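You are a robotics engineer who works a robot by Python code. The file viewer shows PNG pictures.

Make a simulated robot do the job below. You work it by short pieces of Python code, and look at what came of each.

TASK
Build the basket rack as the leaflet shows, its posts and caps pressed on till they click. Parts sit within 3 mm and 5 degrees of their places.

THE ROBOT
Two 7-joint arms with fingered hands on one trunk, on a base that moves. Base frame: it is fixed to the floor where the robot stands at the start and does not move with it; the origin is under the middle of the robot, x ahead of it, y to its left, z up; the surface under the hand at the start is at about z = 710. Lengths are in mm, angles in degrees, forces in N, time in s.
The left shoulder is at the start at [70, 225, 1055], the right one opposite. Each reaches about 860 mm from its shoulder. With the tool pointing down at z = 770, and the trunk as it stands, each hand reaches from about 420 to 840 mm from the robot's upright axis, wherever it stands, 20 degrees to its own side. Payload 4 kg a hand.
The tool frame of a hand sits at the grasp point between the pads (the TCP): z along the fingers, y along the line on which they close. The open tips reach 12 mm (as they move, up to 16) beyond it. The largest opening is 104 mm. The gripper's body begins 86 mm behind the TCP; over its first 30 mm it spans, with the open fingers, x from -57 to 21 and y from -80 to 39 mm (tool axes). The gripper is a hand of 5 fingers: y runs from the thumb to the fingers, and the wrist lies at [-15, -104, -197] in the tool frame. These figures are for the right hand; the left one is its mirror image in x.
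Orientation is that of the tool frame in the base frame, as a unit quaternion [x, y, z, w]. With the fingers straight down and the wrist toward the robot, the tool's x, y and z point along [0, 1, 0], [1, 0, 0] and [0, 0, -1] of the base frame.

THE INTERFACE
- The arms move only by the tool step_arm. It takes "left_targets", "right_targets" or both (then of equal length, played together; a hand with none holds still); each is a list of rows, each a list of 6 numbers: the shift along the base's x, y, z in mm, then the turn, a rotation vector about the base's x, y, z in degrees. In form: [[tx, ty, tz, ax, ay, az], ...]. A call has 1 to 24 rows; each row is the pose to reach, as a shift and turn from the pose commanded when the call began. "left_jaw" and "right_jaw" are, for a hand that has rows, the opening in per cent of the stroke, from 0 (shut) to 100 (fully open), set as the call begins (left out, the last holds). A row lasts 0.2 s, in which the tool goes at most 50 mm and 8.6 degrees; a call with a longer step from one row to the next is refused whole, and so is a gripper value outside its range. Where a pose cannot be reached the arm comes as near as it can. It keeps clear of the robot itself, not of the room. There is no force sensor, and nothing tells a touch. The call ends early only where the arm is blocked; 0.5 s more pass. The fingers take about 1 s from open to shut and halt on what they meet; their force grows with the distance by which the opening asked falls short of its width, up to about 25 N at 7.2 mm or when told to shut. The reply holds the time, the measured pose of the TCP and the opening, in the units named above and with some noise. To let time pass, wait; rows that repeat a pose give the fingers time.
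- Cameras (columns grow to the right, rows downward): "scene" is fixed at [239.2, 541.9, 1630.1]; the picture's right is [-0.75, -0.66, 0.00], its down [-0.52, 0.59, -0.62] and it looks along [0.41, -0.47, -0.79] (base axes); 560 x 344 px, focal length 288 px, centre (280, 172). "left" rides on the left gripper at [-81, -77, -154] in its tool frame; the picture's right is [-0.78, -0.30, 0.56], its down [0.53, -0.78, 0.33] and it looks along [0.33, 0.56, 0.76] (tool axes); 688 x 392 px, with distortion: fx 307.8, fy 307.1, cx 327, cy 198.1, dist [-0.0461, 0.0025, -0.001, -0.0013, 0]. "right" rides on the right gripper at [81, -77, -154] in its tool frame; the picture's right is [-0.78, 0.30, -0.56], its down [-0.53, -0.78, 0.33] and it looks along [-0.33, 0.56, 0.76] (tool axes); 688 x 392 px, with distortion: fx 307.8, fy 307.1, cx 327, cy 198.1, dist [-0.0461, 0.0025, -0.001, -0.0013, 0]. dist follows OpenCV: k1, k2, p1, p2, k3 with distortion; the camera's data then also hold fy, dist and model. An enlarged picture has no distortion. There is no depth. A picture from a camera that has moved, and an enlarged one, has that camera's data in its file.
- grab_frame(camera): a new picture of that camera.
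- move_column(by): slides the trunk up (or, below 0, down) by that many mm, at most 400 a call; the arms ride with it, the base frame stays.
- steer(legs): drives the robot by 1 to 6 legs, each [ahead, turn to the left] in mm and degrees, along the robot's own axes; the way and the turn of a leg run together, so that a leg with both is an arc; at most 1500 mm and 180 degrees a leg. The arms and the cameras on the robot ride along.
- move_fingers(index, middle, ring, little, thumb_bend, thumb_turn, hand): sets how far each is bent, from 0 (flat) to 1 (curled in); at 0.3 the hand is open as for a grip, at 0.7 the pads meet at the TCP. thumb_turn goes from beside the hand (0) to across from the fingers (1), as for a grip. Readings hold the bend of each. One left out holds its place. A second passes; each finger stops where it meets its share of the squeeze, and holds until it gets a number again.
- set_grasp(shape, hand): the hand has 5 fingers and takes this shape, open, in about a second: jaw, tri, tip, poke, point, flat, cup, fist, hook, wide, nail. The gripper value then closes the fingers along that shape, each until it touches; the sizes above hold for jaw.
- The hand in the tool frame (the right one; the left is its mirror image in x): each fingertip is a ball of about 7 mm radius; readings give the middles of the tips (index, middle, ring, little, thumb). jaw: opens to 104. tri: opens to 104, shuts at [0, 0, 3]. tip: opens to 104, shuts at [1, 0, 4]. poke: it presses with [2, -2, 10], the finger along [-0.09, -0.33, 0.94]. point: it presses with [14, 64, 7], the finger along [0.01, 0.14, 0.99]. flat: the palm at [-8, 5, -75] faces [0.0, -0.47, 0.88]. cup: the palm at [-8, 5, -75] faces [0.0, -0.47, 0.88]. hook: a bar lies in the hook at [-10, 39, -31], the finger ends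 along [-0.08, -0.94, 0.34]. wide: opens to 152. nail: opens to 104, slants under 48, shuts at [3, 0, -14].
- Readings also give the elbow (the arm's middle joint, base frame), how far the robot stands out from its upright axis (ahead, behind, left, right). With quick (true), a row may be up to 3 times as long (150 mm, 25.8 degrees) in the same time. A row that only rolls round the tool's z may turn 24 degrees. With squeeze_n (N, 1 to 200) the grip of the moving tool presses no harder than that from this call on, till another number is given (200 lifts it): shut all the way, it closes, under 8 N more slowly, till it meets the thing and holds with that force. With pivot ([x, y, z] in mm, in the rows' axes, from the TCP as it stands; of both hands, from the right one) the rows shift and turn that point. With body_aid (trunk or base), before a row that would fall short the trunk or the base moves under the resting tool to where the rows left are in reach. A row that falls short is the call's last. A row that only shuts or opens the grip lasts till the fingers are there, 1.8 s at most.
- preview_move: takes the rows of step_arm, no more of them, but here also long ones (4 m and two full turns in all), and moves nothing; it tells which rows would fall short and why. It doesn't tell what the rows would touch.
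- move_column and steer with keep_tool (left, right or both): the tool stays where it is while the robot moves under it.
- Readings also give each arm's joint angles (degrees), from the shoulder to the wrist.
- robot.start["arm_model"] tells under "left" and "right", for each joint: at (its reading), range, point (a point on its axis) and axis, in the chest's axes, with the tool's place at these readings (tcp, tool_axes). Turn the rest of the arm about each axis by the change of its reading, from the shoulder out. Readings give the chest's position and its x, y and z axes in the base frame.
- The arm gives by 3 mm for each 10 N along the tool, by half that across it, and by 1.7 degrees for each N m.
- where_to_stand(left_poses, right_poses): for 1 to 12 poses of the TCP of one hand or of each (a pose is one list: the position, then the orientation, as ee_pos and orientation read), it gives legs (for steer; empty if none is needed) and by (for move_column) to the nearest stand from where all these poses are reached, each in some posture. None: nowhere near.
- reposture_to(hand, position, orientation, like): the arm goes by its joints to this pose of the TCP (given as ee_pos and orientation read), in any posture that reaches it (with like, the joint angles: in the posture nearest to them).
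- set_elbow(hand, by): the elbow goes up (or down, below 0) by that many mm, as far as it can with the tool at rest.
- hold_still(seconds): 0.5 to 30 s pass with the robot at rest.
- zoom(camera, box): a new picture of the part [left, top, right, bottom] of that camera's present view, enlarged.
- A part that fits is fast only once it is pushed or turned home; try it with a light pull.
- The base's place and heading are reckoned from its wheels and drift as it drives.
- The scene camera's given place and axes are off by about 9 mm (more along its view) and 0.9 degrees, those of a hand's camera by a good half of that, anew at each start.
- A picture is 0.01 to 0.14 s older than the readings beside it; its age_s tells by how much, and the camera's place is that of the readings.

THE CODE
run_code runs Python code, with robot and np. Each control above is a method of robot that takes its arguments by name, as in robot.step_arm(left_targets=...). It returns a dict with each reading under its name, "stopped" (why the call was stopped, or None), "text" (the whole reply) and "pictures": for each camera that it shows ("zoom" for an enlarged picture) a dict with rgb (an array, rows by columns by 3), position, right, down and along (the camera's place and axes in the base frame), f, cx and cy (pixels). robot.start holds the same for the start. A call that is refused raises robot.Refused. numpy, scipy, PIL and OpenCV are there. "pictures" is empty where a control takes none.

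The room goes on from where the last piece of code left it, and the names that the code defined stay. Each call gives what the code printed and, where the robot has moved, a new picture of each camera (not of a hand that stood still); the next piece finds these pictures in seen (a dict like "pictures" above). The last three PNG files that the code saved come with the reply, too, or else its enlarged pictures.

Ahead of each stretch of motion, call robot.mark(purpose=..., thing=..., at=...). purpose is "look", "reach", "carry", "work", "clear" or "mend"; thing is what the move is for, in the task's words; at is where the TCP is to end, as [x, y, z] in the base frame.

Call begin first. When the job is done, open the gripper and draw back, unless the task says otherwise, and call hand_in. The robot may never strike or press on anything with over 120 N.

Request:
begin()

```text
The code runs in /workdir/runs/start0.
time_s: 0.0
left_ee_pos: [448.5, 357.2, 969.1]
left_orientation: [0.707, 0.707, 0.0, 0.0]
left_gripper_width: 103.7
left_shape: jaw
left_bend: [0.3, 0.3, 0.3, 0.3, 0.3, 0.97]
left_fingertips: [[-6.7, 58.3, 2.8], [10.5, 58.9, 3.7], [27.4, 60.5, -0.6], [43.5, 57.2, -19.3], [0.5, -59.5, 2.0]]
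left_joint angles: [38.1, 64.3, -1.9, 125.1, 68.2, -104.0, 33.1]
left_elbow: [175.3, 522.1, 953.5]
right_ee_pos: [501.5, -88.3, 944.4]
right_orientation: [0.707, 0.707, -0.001, 0.0]
right_gripper_width: 103.7
right_shape: jaw
right_bend: [0.3, 0.3, 0.3, 0.3, 0.3, 0.97]
right_fingertips: [[5.8, 58.3, 2.9], [-11.0, 58.7, 4.0], [-28.6, 58.2, -0.1], [-42.5, 56.6, -19.0], [0.3, -59.5, 1.5]]
right_joint angles: [99.3, 36.7, -83.8, 119.1, -114.4, 91.3, -99.1]
right_elbow: [343.2, -404.1, 1102.6]
trunk travel left (down, up): [-550.0, 390.0]
robot x, y, heading: [-0.8, -1.0, 0.0]
stands out: [577.0, 270.0, 602.0, 472.0]
chest position: [-0.5, -0.1, 1054.4]
chest axes: [[1.0, 0.0, -0.0002], [0.0, 1.0, -0.0001], [0.0002, 0.0001, 1.0]]
at 0 s; pictures: scene, right, left
```

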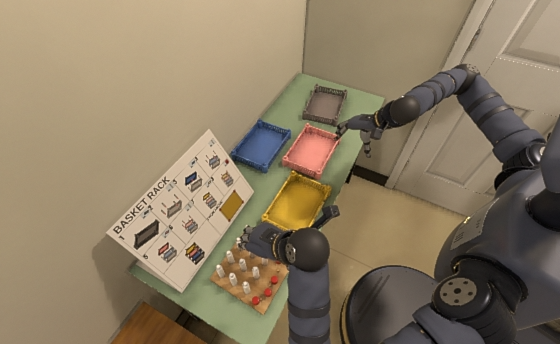

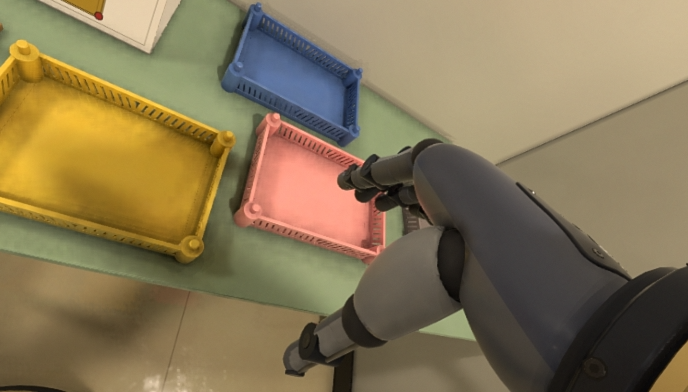

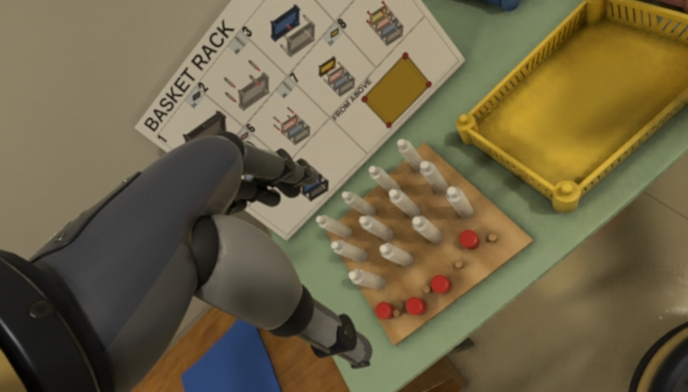

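```python
print(robot.start.keys())
print(robot.start['arm_model'])
from PIL import Image
def save(p,name,scale=1):
    im=Image.fromarray(p['rgb'].astype(np.uint8))
    if scale!=1: im=im.resize((int(im.width*scale),int(im.height*scale)),Image.LANCZOS)
    im.save(name)
r=robot.zoom(camera='scene',box=[100,120,260,300])
print(r['pictures']['zoom'].keys(), r['pictures']['zoom']['rgb'].shape)
save(r['pictures']['zoom'],'a.png')
r=robot.zoom(camera='left',box=[130,0,480,240])
save(r['pictures']['zoom'],'b.png')
print(r['text'])
```

```text
dict_keys(['stopped', 'text', 'time_s', 'left_ee_pos', 'left_orientation', 'left_gripper_width', 'left_shape', 'left_bend', 'left_fingertips', 'left_joint angles', 'left_elbow', 'right_ee_pos', 'right_orientation', 'right_gripper_width', 'right_shape', 'right_bend', 'right_fingertips', 'right_joint angles', 'right_elbow', 'trunk travel left (down, up)', 'robot x, y, heading', 'stands out', 'chest position', 'chest axes', 'pictures', 'arm_model'])
{'left': {'at': [38.11, 64.28, -1.87, 125.11, 68.18, -103.97, 33.09], 'range': [[-66.0, 170.0], [-23.0, 147.0], [-147.0, 147.0], [2.0, 144.0], [-164.0, 164.0], [-115.0, 115.0], [-172.0, 172.0]], 'point': [[69.8, 154.9, 0.1], [69.8, 224.9, 0.1], [96.4, 314.1, -33.7], [174.3, 521.9, -100.7], [238.0, 483.9, -31.8], [344.2, 372.2, 112.0], [377.3, 372.2, 68.1]], 'axis': [[0.0, -1.0, -0.0001], [0.7867, -0.0001, 0.6173], [-0.2679, -0.901, 0.3413], [0.5302, -0.4337, -0.7286], [-0.504, 0.5299, -0.6821], [-0.436, -0.8378, -0.3287], [-0.602, -0.0001, 0.7985]], 'slides': [False, False, False, False, False, False, False], 'tcp': [448.7, 357.3, -85.2], 'tool_axes': [[-0.0001, 1.0, 0.0], [1.0, 0.0001, 0.0002], [0.0002, 0.0, -1.0]]}, 'right': {'at': [99.27, 36.72, -83.78, 119.11, -114.45, 91.35, -99.13], 'range':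 [[-66.0, 170.0], [-23.0, 147.0], [-147.0, 147.0], [2.0, 144.0], [-164.0, 164.0], [-115.0, 115.0], [-172.0, 172.0]], 'point': [[69.8, -155.1, 0.1], [69.8, -225.1, 0.1], [148.2, -284.3, 12.8], [342.3, -406.5, 46.7], [372.8, -311.3, 62.3], [396.5, -103.2, 86.4], [429.6, -103.2, 42.5]], 'axis': [[0.0, -1.0, -0.0001], [0.1612, 0.0001, -0.9869], [0.7911, -0.5979, 0.1292], [-0.2242, -0.087, 0.9707], [0.1124, 0.987, 0.1144], [-0.7885, 0.1587, -0.5943], [0.6019, 0.0002, -0.7986]], 'slides': [False, False, False, False, False, False, False], 'tcp': [501.0, -88.2, -110.8], 'tool_axes': [[0.0, 1.0, 0.0002], [1.0, 0.0, 0.0001], [0.0001, 0.0002, -1.0]]}}
dict_keys(['position', 'right', 'down', 'along', 'f', 'cx', 'cy', 'age_s', 'rgb']) (344, 560, 3)
1.56 times; it has an f, cx and cy of its own
at 0 s; pictures: a.png, b.png
```

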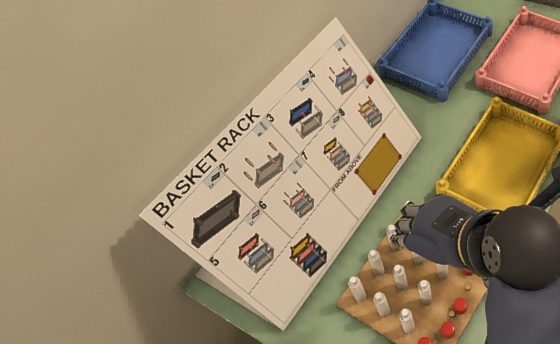

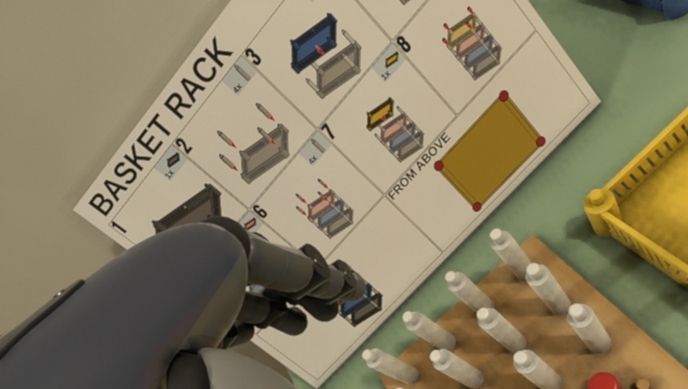

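```python
import cv2
def Z(cam,box,name=None,scale=1):
    r=robot.zoom(camera=cam,box=list(map(int,box)))
    p=r['pictures']['zoom']
    if name: save(p,name,scale)
    return p
def ray(p,u,v):
    x=(u-p['cx'])/p['f']; y=(v-p['cy'])/p.get('fy',p['f'])
    if 'dist' in p and p['dist'] is not None:
        K=np.array([[p['f'],0,p['cx']],[0,p.get('fy',p['f']),p['cy']],[0,0,1.]])
        q=cv2.undistortPoints(np.array([[[u,v]]],float),K,np.array(p['dist'],float))[0,0]; x,y=q
    d=np.array(p['along'])+x*np.array(p['right'])+y*np.array(p['down'])
    return np.array(p['position'],float),d/np.linalg.norm(d)
def onz(p,u,v,z):
    o,d=ray(p,u,v); return o+d*(z-o[2])/d[2]
def proj(p,X):
    X=np.atleast_2d(np.array(X,float))-np.array(p['position'])
    x=X@np.array(p['right']);y=X@np.array(p['down']);z=X@np.array(p['along'])
    x=x/z;y=y/z
    if 'dist' in p and p['dist'] is not None:
        k1,k2,p1,p2,k3=p['dist'];r2=x*x+y*y;k=1+k1*r2+k2*r2**2+k3*r2**3
        x,y=x*k+2*p1*x*y+p2*(r2+2*x*x), y*k+p1*(r2+2*y*y)+2*p2*x*y
    return np.c_[p['cx']+p['f']*x,p['cy']+p.get('fy',p['f'])*y]
def tri(obs):
    A=np.zeros((3,3));b=np.zeros(3);R=[]
    for p,u,v in obs:
        o,d=ray(p,u,v);M=np.eye(3)-np.outer(d,d);A+=M;b+=M@o;R.append((o,M))
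    X=np.linalg.solve(A,b)
    return X,[round(float(np.linalg.norm(M@(X-o))),2) for o,M in R]
np.set_printoptions(precision=2,suppress=True)
S0=robot.start['pictures']
for k,p in S0.items(): print(k,{a:b for a,b in p.items() if a!='rgb'})
def rect(p,quad,W=1200,H=900):
    M=cv2.getPerspectiveTransform(np.float32(quad),np.float32([[0,0],[W,0],[W,H],[0,H]]))
    return M
# mosaic of leaflet from scene with 6x zooms
big=Z('scene',[100,120,260,300])
quad=[(138,213),(335,15),(421,137),(284,331)]
rays=[ray(big,*q) for q in quad]
def mosaic(cam,boxes,pb,quad,W=1400,H=1000):
    M=cv2.getPerspectiveTransform(np.float32([[0,0],[W,0],[W,H],[0,H]]),np.float32(quad))
    uu,vv=np.meshgrid(np.arange(W),np.arange(H))
    q=np.stack([uu,vv,np.ones_like(uu)],-1)@M.T;q=q[...,:2]/q[...,2:]
    d=np.array(pb['along'])+((q[...,0]-pb['cx'])/pb['f'])[...,None]*np.array(pb['right'])+((q[...,1]-pb['cy'])/pb['f'])[...,None]*np.array(pb['down'])
    out=np.zeros((H,W,3));w=np.zeros((H,W))
    for b in boxes:
        p=Z(cam,b)
        uv=proj(p,d.reshape(-1,3)*500+np.array(p['position'])).reshape(H,W,2).astype(np.float32)
        h_,w_=p['rgb'].shape[:2]
        ok=(uv[...,0]>1)&(uv[...,0]<w_-2)&(uv[...,1]>1)&(uv[...,1]<h_-2)
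        im=cv2.remap(p['rgb'],uv[...,0],uv[...,1],cv2.INTER_CUBIC)
        out+=im*ok[...,None];w+=ok
    return (out/np.maximum(w,1)[...,None]).astype(np.uint8)
boxes=[[x,y,x+90,y+56] for x in (100,170) for y in (120,160,200,240)]
im=mosaic('scene',boxes,big,quad)
Image.fromarray(im).save('a.png')
bl=Z('left',[130,0,480,240])
boxes=[[x,y,x+110,y+64] for x in (130,210,290,370) for y in (0,50,100,150,190)]
im=mosaic('left',boxes,bl,[(73,209),(380,-180),(600,99),(317,387)])
Image.fromarray(im).save('b.png')
```

```text
scene {'position': array([ 239.2,  541.9, 1630.1]), 'right': array([-0.75, -0.66,  0.  ]), 'down': array([-0.52,  0.59, -0.62]), 'along': array([ 0.41, -0.47, -0.79]), 'f': 287.6, 'cx': 280.0, 'cy': 172.0, 'age_s': 0.032}
right {'position': array([ 425.2,   -6.8, 1098.2]), 'right': array([ 0.3 , -0.78,  0.56]), 'down': array([-0.78, -0.54, -0.33]), 'along': array([ 0.56, -0.33, -0.76]), 'f': 307.8, 'cx': 327.0, 'cy': 198.1, 'fy': 307.1, 'dist': array([-0.05,  0.  , -0.  , -0.  ,  0.  ]), 'model': 'radial', 'age_s': 0.026}
left {'position': array([ 372.1,  277. , 1124.6]), 'right': array([-0.3 , -0.78, -0.56]), 'down': array([-0.78,  0.54, -0.33]), 'along': array([ 0.56,  0.33, -0.76]), 'f': 307.8, 'cx': 327.0, 'cy': 198.1, 'fy': 307.1, 'dist': array([-0.05,  0.  , -0.  , -0.  ,  0.  ]), 'model': 'radial', 'age_s': 0.043}
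at 0 s; pictures: a.png, b.png
```

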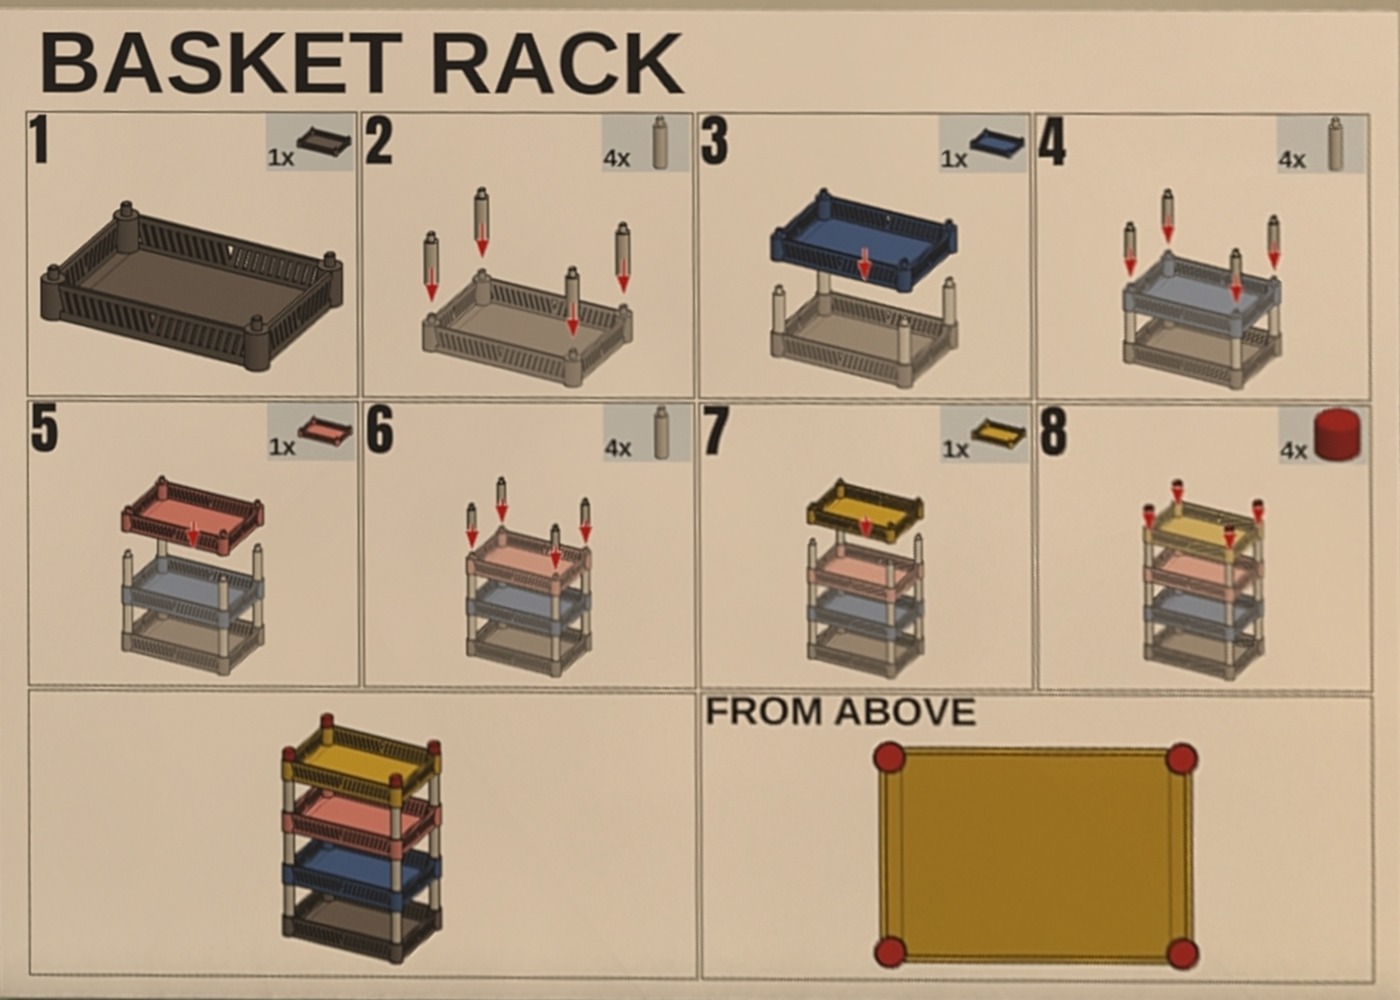

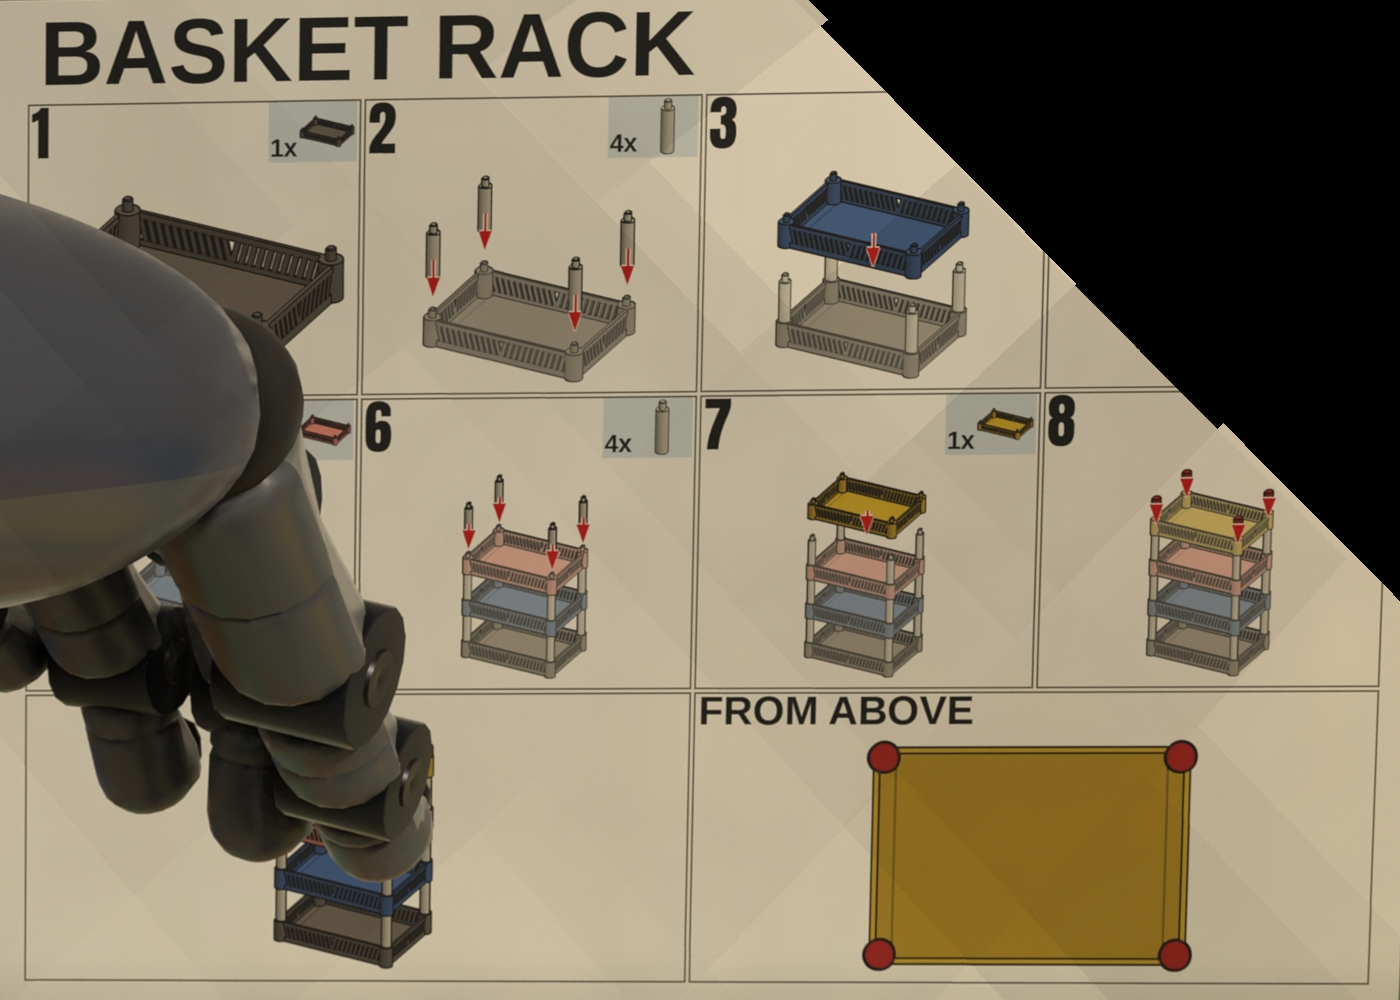

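```python
pa=Z('scene',[220,70,390,180],'a.png',2)
pb=Z('scene',[200,225,320,320],'b.png',2)
pc=Z('left',[300,125,540,350],'c.png',2)
for p in (pa,pb,pc): print({a:b for a,b in p.items() if a!='rgb'})
```

```text
{'position': array([ 239.2,  541.9, 1630.1]), 'right': array([-0.75, -0.66,  0.  ]), 'down': array([-0.52,  0.59, -0.62]), 'along': array([ 0.41, -0.47, -0.79]), 'f': 899.3, 'cx': 201.8, 'cy': 319.0, 'age_s': 0.032}
{'position': array([ 239.2,  541.9, 1630.1]), 'right': array([-0.75, -0.66,  0.  ]), 'down': array([-0.52,  0.59, -0.62]), 'along': array([ 0.41, -0.47, -0.79]), 'f': 1041.2, 'cx': 352.4, 'cy': -191.9, 'age_s': 0.032}
{'position': array([ 372.1,  277. , 1124.6]), 'right': array([-0.3 , -0.78, -0.56]), 'down': array([-0.78,  0.54, -0.33]), 'along': array([ 0.56,  0.33, -0.76]), 'f': 512.2, 'cx': 182.2, 'cy': 124.8, 'age_s': 0.043}
at 0 s; pictures: a.png, b.png, c.png
```

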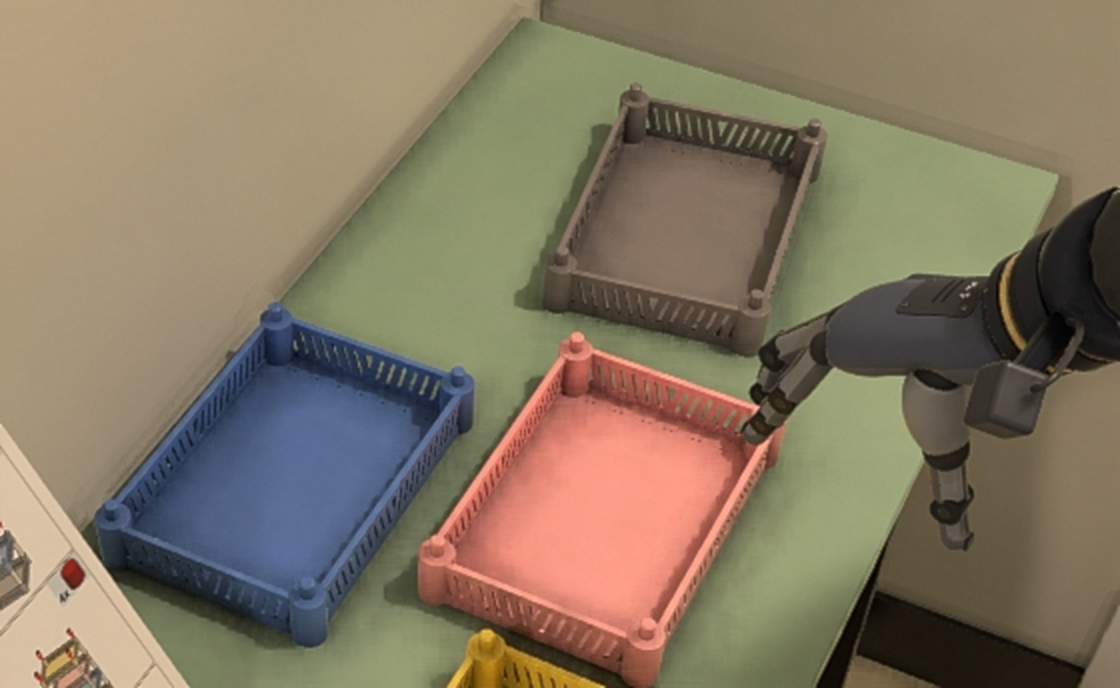

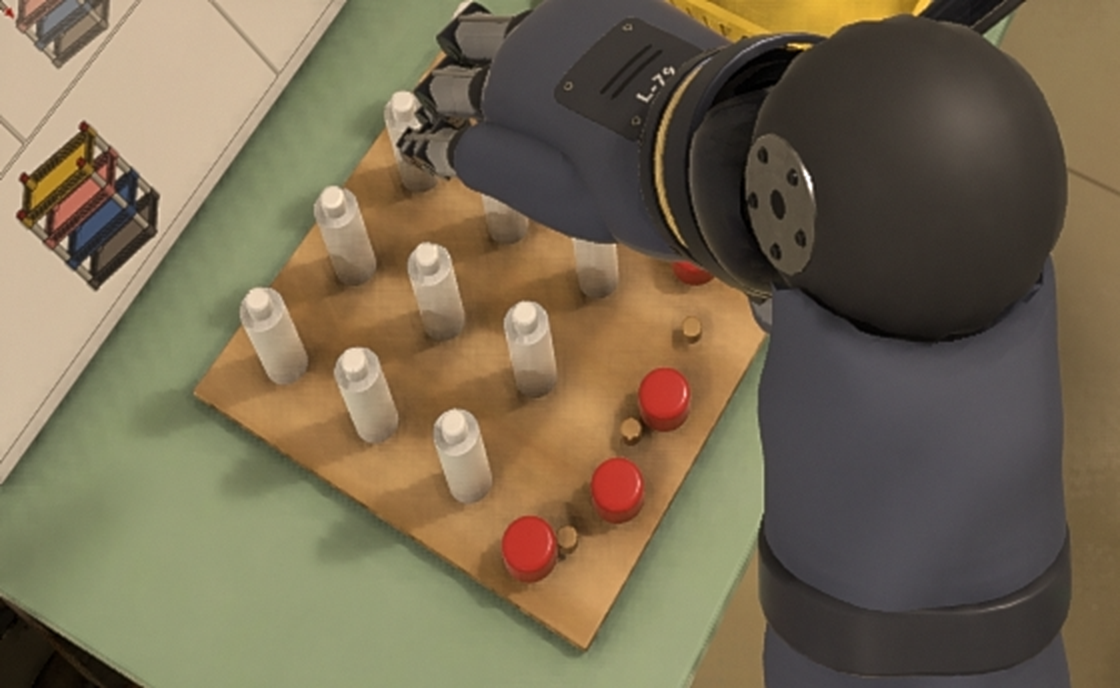

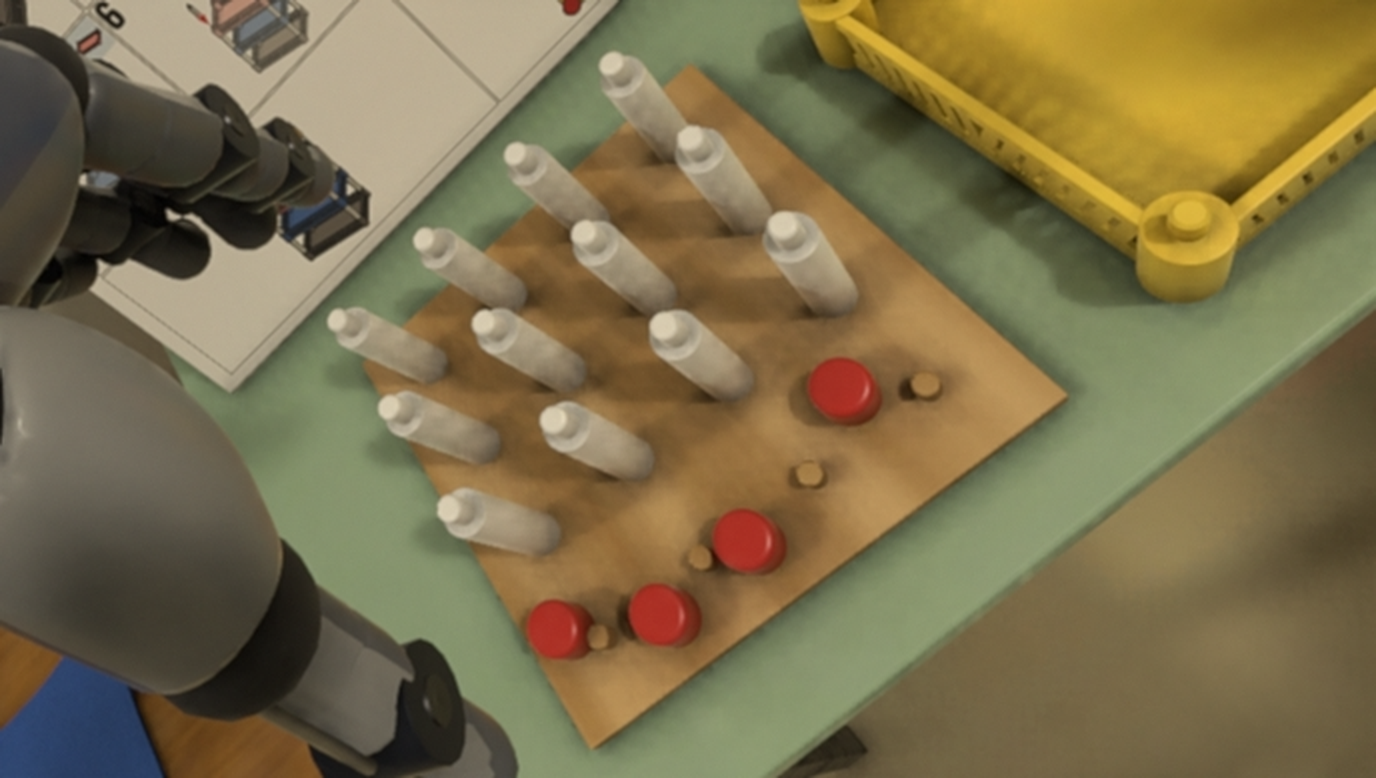

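```python
pd=Z('right',[200,0,420,270],'a.png',2)
pe=Z('right',[0,20,260,280],'b.png',2)
pf=Z('scene',[250,160,350,240],'c.png',2)
# posts: tops
sc={'p00':(258,300),'p01':(333,197),'p02':(402,103),'p10':(356,360),'p11':(428,254),'p20':(455,421),'p21':(526,314)}
lf={'p00':(340,320),'p01':(426,239),'p02':(516,154),'p10':(391,408),'p11':(486,322),'p20':(452,509),'p21':(555,419)}
for k in sc:
    print(k,tri([(pb,sc[k][0]/2,sc[k][1]/2),(pc,lf[k][0]/2,lf[k][1]/2)]))
for a,b in [((529,541),(556,628)),((617,483),(661,613)),((665,392),(747,539)),((691,327),(810,472)),((586,648),(593,747))]:
    print(tri([(pb,a[0]/2,a[1]/2),(pc,b[0]/2,b[1]/2)]))
```

```text
p00 (array([571.61, 433.07, 815.29]), [4.25, 4.25])
p01 (array([577.82, 385.56, 820.51]), [3.58, 3.58])
p02 (array([583.69, 339.87, 825.56]), [3.09, 3.09])
p10 (array([525.43, 424.14, 817.16]), [5.18, 5.18])
p11 (array([532.65, 376.89, 821.58]), [4.79, 4.79])
p20 (array([481.06, 415.53, 816.24]), [5.86, 5.86])
p21 (array([488.16, 368.71, 821.24]), [6.24, 6.24])
(array([444.87, 420.37, 754.33]), [6.98, 6.98])
(array([433.58, 381.63, 755.51]), [7.32, 7.32])
(array([441.96, 342.84, 760.18]), [7.26, 7.26])
(array([452.39, 314.69, 757.83]), [7.47, 7.47])
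(array([406.11, 432.17, 732.68]), [8.11, 8.11])
at 0 s; pictures: a.png, b.png, c.png
```

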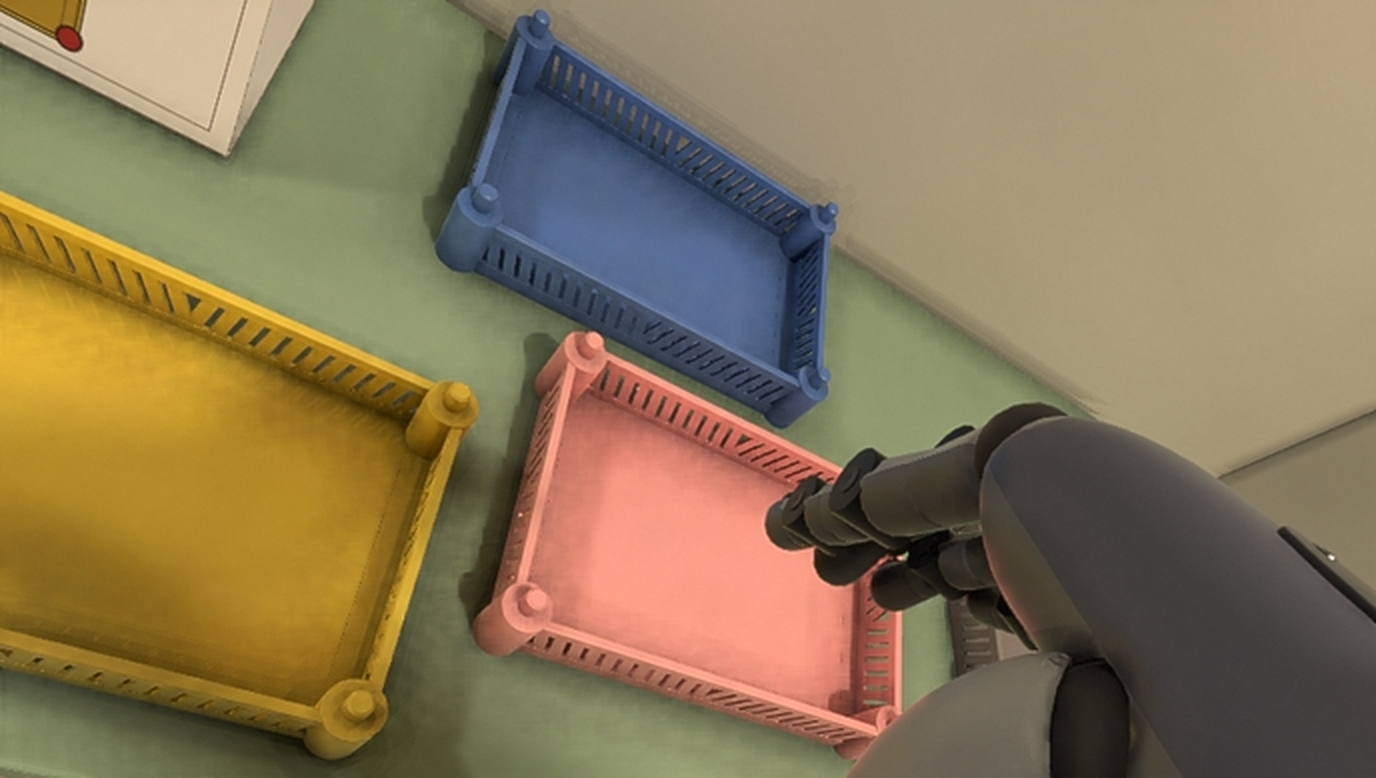

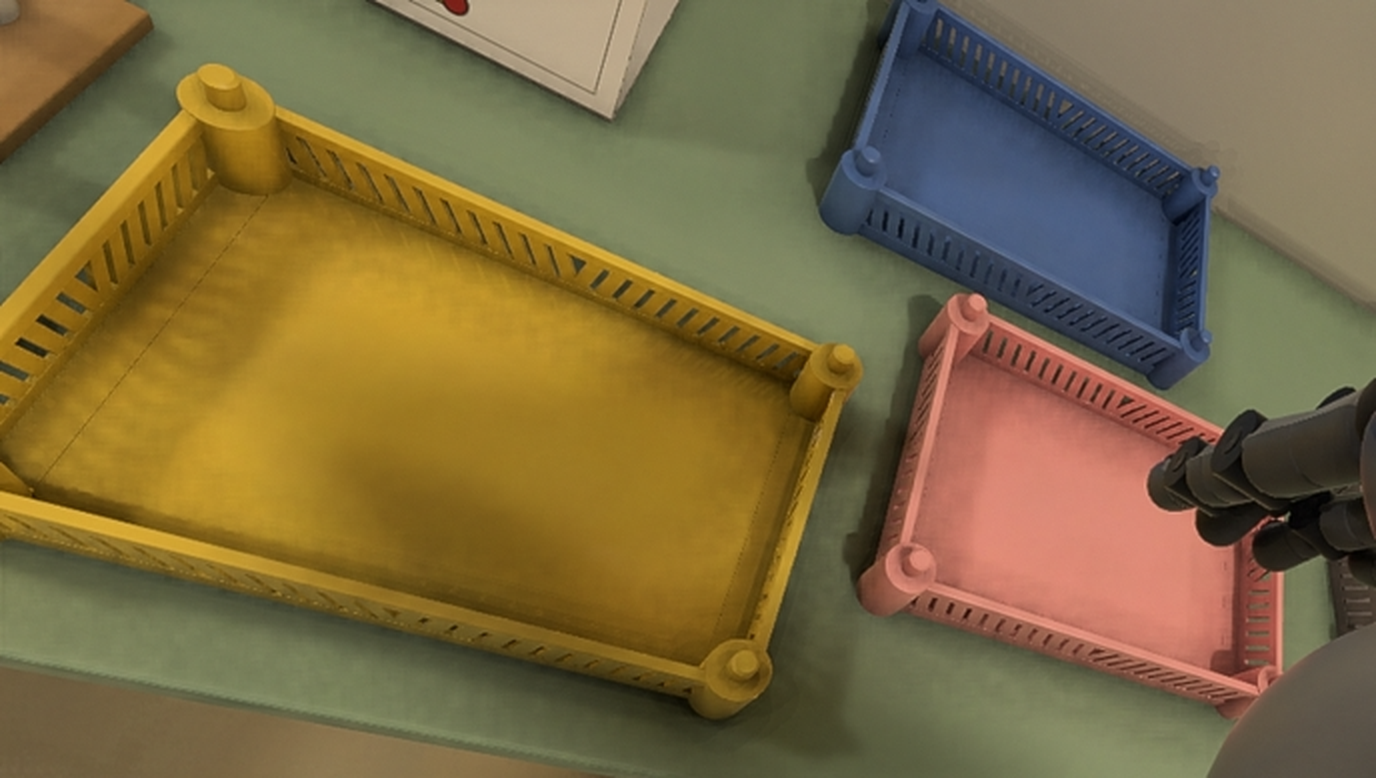

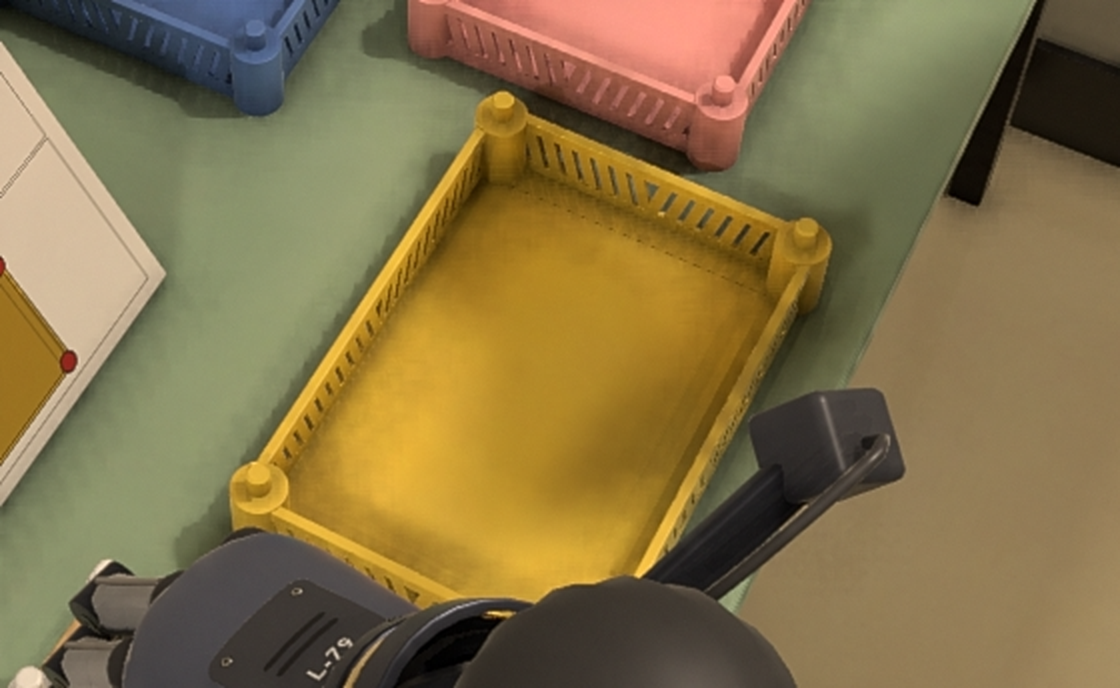

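```python
np.set_printoptions(precision=4,suppress=True)
for i in range(4):
    r=robot.grab_frame(camera='left')
    p=r['pictures']['left']
    print(list(r.keys())[:8], p['position'],p['along'],p['right'],p['dist'], r.get('left_ee_pos'), r.get('left_orientation'))
print(S0['scene']['along'],S0['scene']['right'],S0['scene']['down'])
np.set_printoptions(precision=2,suppress=True)
def ortho(cam,boxes,z,xr,yr,s=1.0,fix=None):
    xs=np.arange(xr[1],xr[0],-1/s);ys=np.arange(yr[1],yr[0],-1/s)
    Y,X=np.meshgrid(ys,xs);P=np.stack([X,Y,np.full_like(X,z)],-1).reshape(-1,3)
    H,W=X.shape;out=np.zeros((H,W,3));w=np.zeros((H,W))
    for b in boxes:
        p=Z(cam,b)
        if fix: p=fix(p)
        uv=proj(p,P).reshape(H,W,2).astype(np.float32)
        h_,w_=p['rgb'].shape[:2]
        ok=(uv[...,0]>1)&(uv[...,0]<w_-2)&(uv[...,1]>1)&(uv[...,1]<h_-2)
        out+=cv2.remap(p['rgb'],uv[...,0],uv[...,1],cv2.INTER_LINEAR)*ok[...,None];w+=ok
    im=(out/np.maximum(w,1)[...,None]).astype(np.uint8).copy()
    for x in range(int(np.ceil(xr[0]/100))*100,xr[1],100):
        v=int((xr[1]-x)*s);cv2.line(im,(0,v),(W,v),(255,255,255),1);cv2.putText(im,str(x),(2,v-2),0,0.45,(0,0,0),1)
    for y in range(int(np.ceil(yr[0]/100))*100,yr[1],100):
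        u=int((yr[1]-y)*s);cv2.line(im,(u,0),(u,H),(255,255,255),1);cv2.putText(im,str(y),(u+2,12),0,0.45,(0,0,0),1)
    return im
im=ortho('scene',[[x,y,x+186,y+114] for x in (100,250) for y in (50,140,230)],710,(150,1000),(-800,700))
Image.fromarray(im).save('a.png')
```

```text
['stopped', 'text', 'taken', 'pictures'] [ 372.1  277.  1124.6] [ 0.5558  0.3325 -0.762 ] [-0.2969 -0.7766 -0.5556] [-0.0461  0.0025 -0.001  -0.0013  0.    ] None None
['stopped', 'text', 'taken', 'pictures'] [ 372.1  277.  1124.6] [ 0.5558  0.3325 -0.762 ] [-0.2969 -0.7766 -0.5556] [-0.0461  0.0025 -0.001  -0.0013  0.    ] None None
['stopped', 'text', 'taken', 'pictures'] [ 372.1  277.  1124.6] [ 0.5558  0.3325 -0.762 ] [-0.2969 -0.7766 -0.5556] [-0.0461  0.0025 -0.001  -0.0013  0.    ] None None
['stopped', 'text', 'taken', 'pictures'] [ 372.1  277.  1124.6] [ 0.5558  0.3325 -0.762 ] [-0.2969 -0.7766 -0.5556] [-0.0461  0.0025 -0.001  -0.0013  0.    ] None None
[ 0.4064 -0.4656 -0.7861] [-0.7534 -0.6576  0.    ] [-0.517   0.5922 -0.618 ]
at 0 s; pictures: a.png
```

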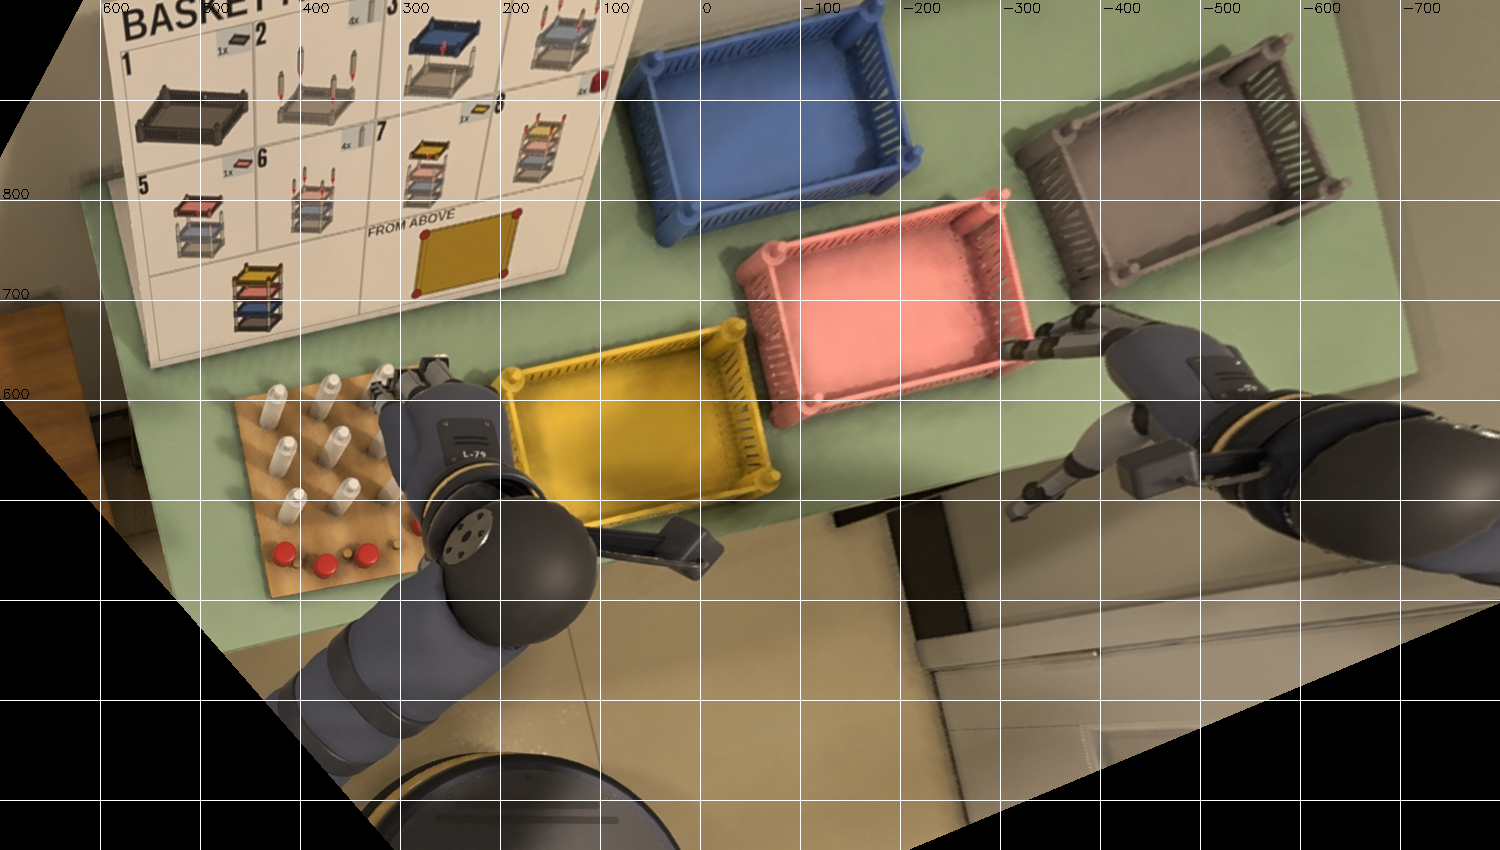

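```python
pg=Z('scene',[290,40,450,210],'a.png',2)
ph=Z('scene',[330,150,560,344],'b.png',2)
pi_=Z('scene',[295,70,365,130],'c.png',2)
```

```text
at 0 s; pictures: a.png, b.png, c.png
```

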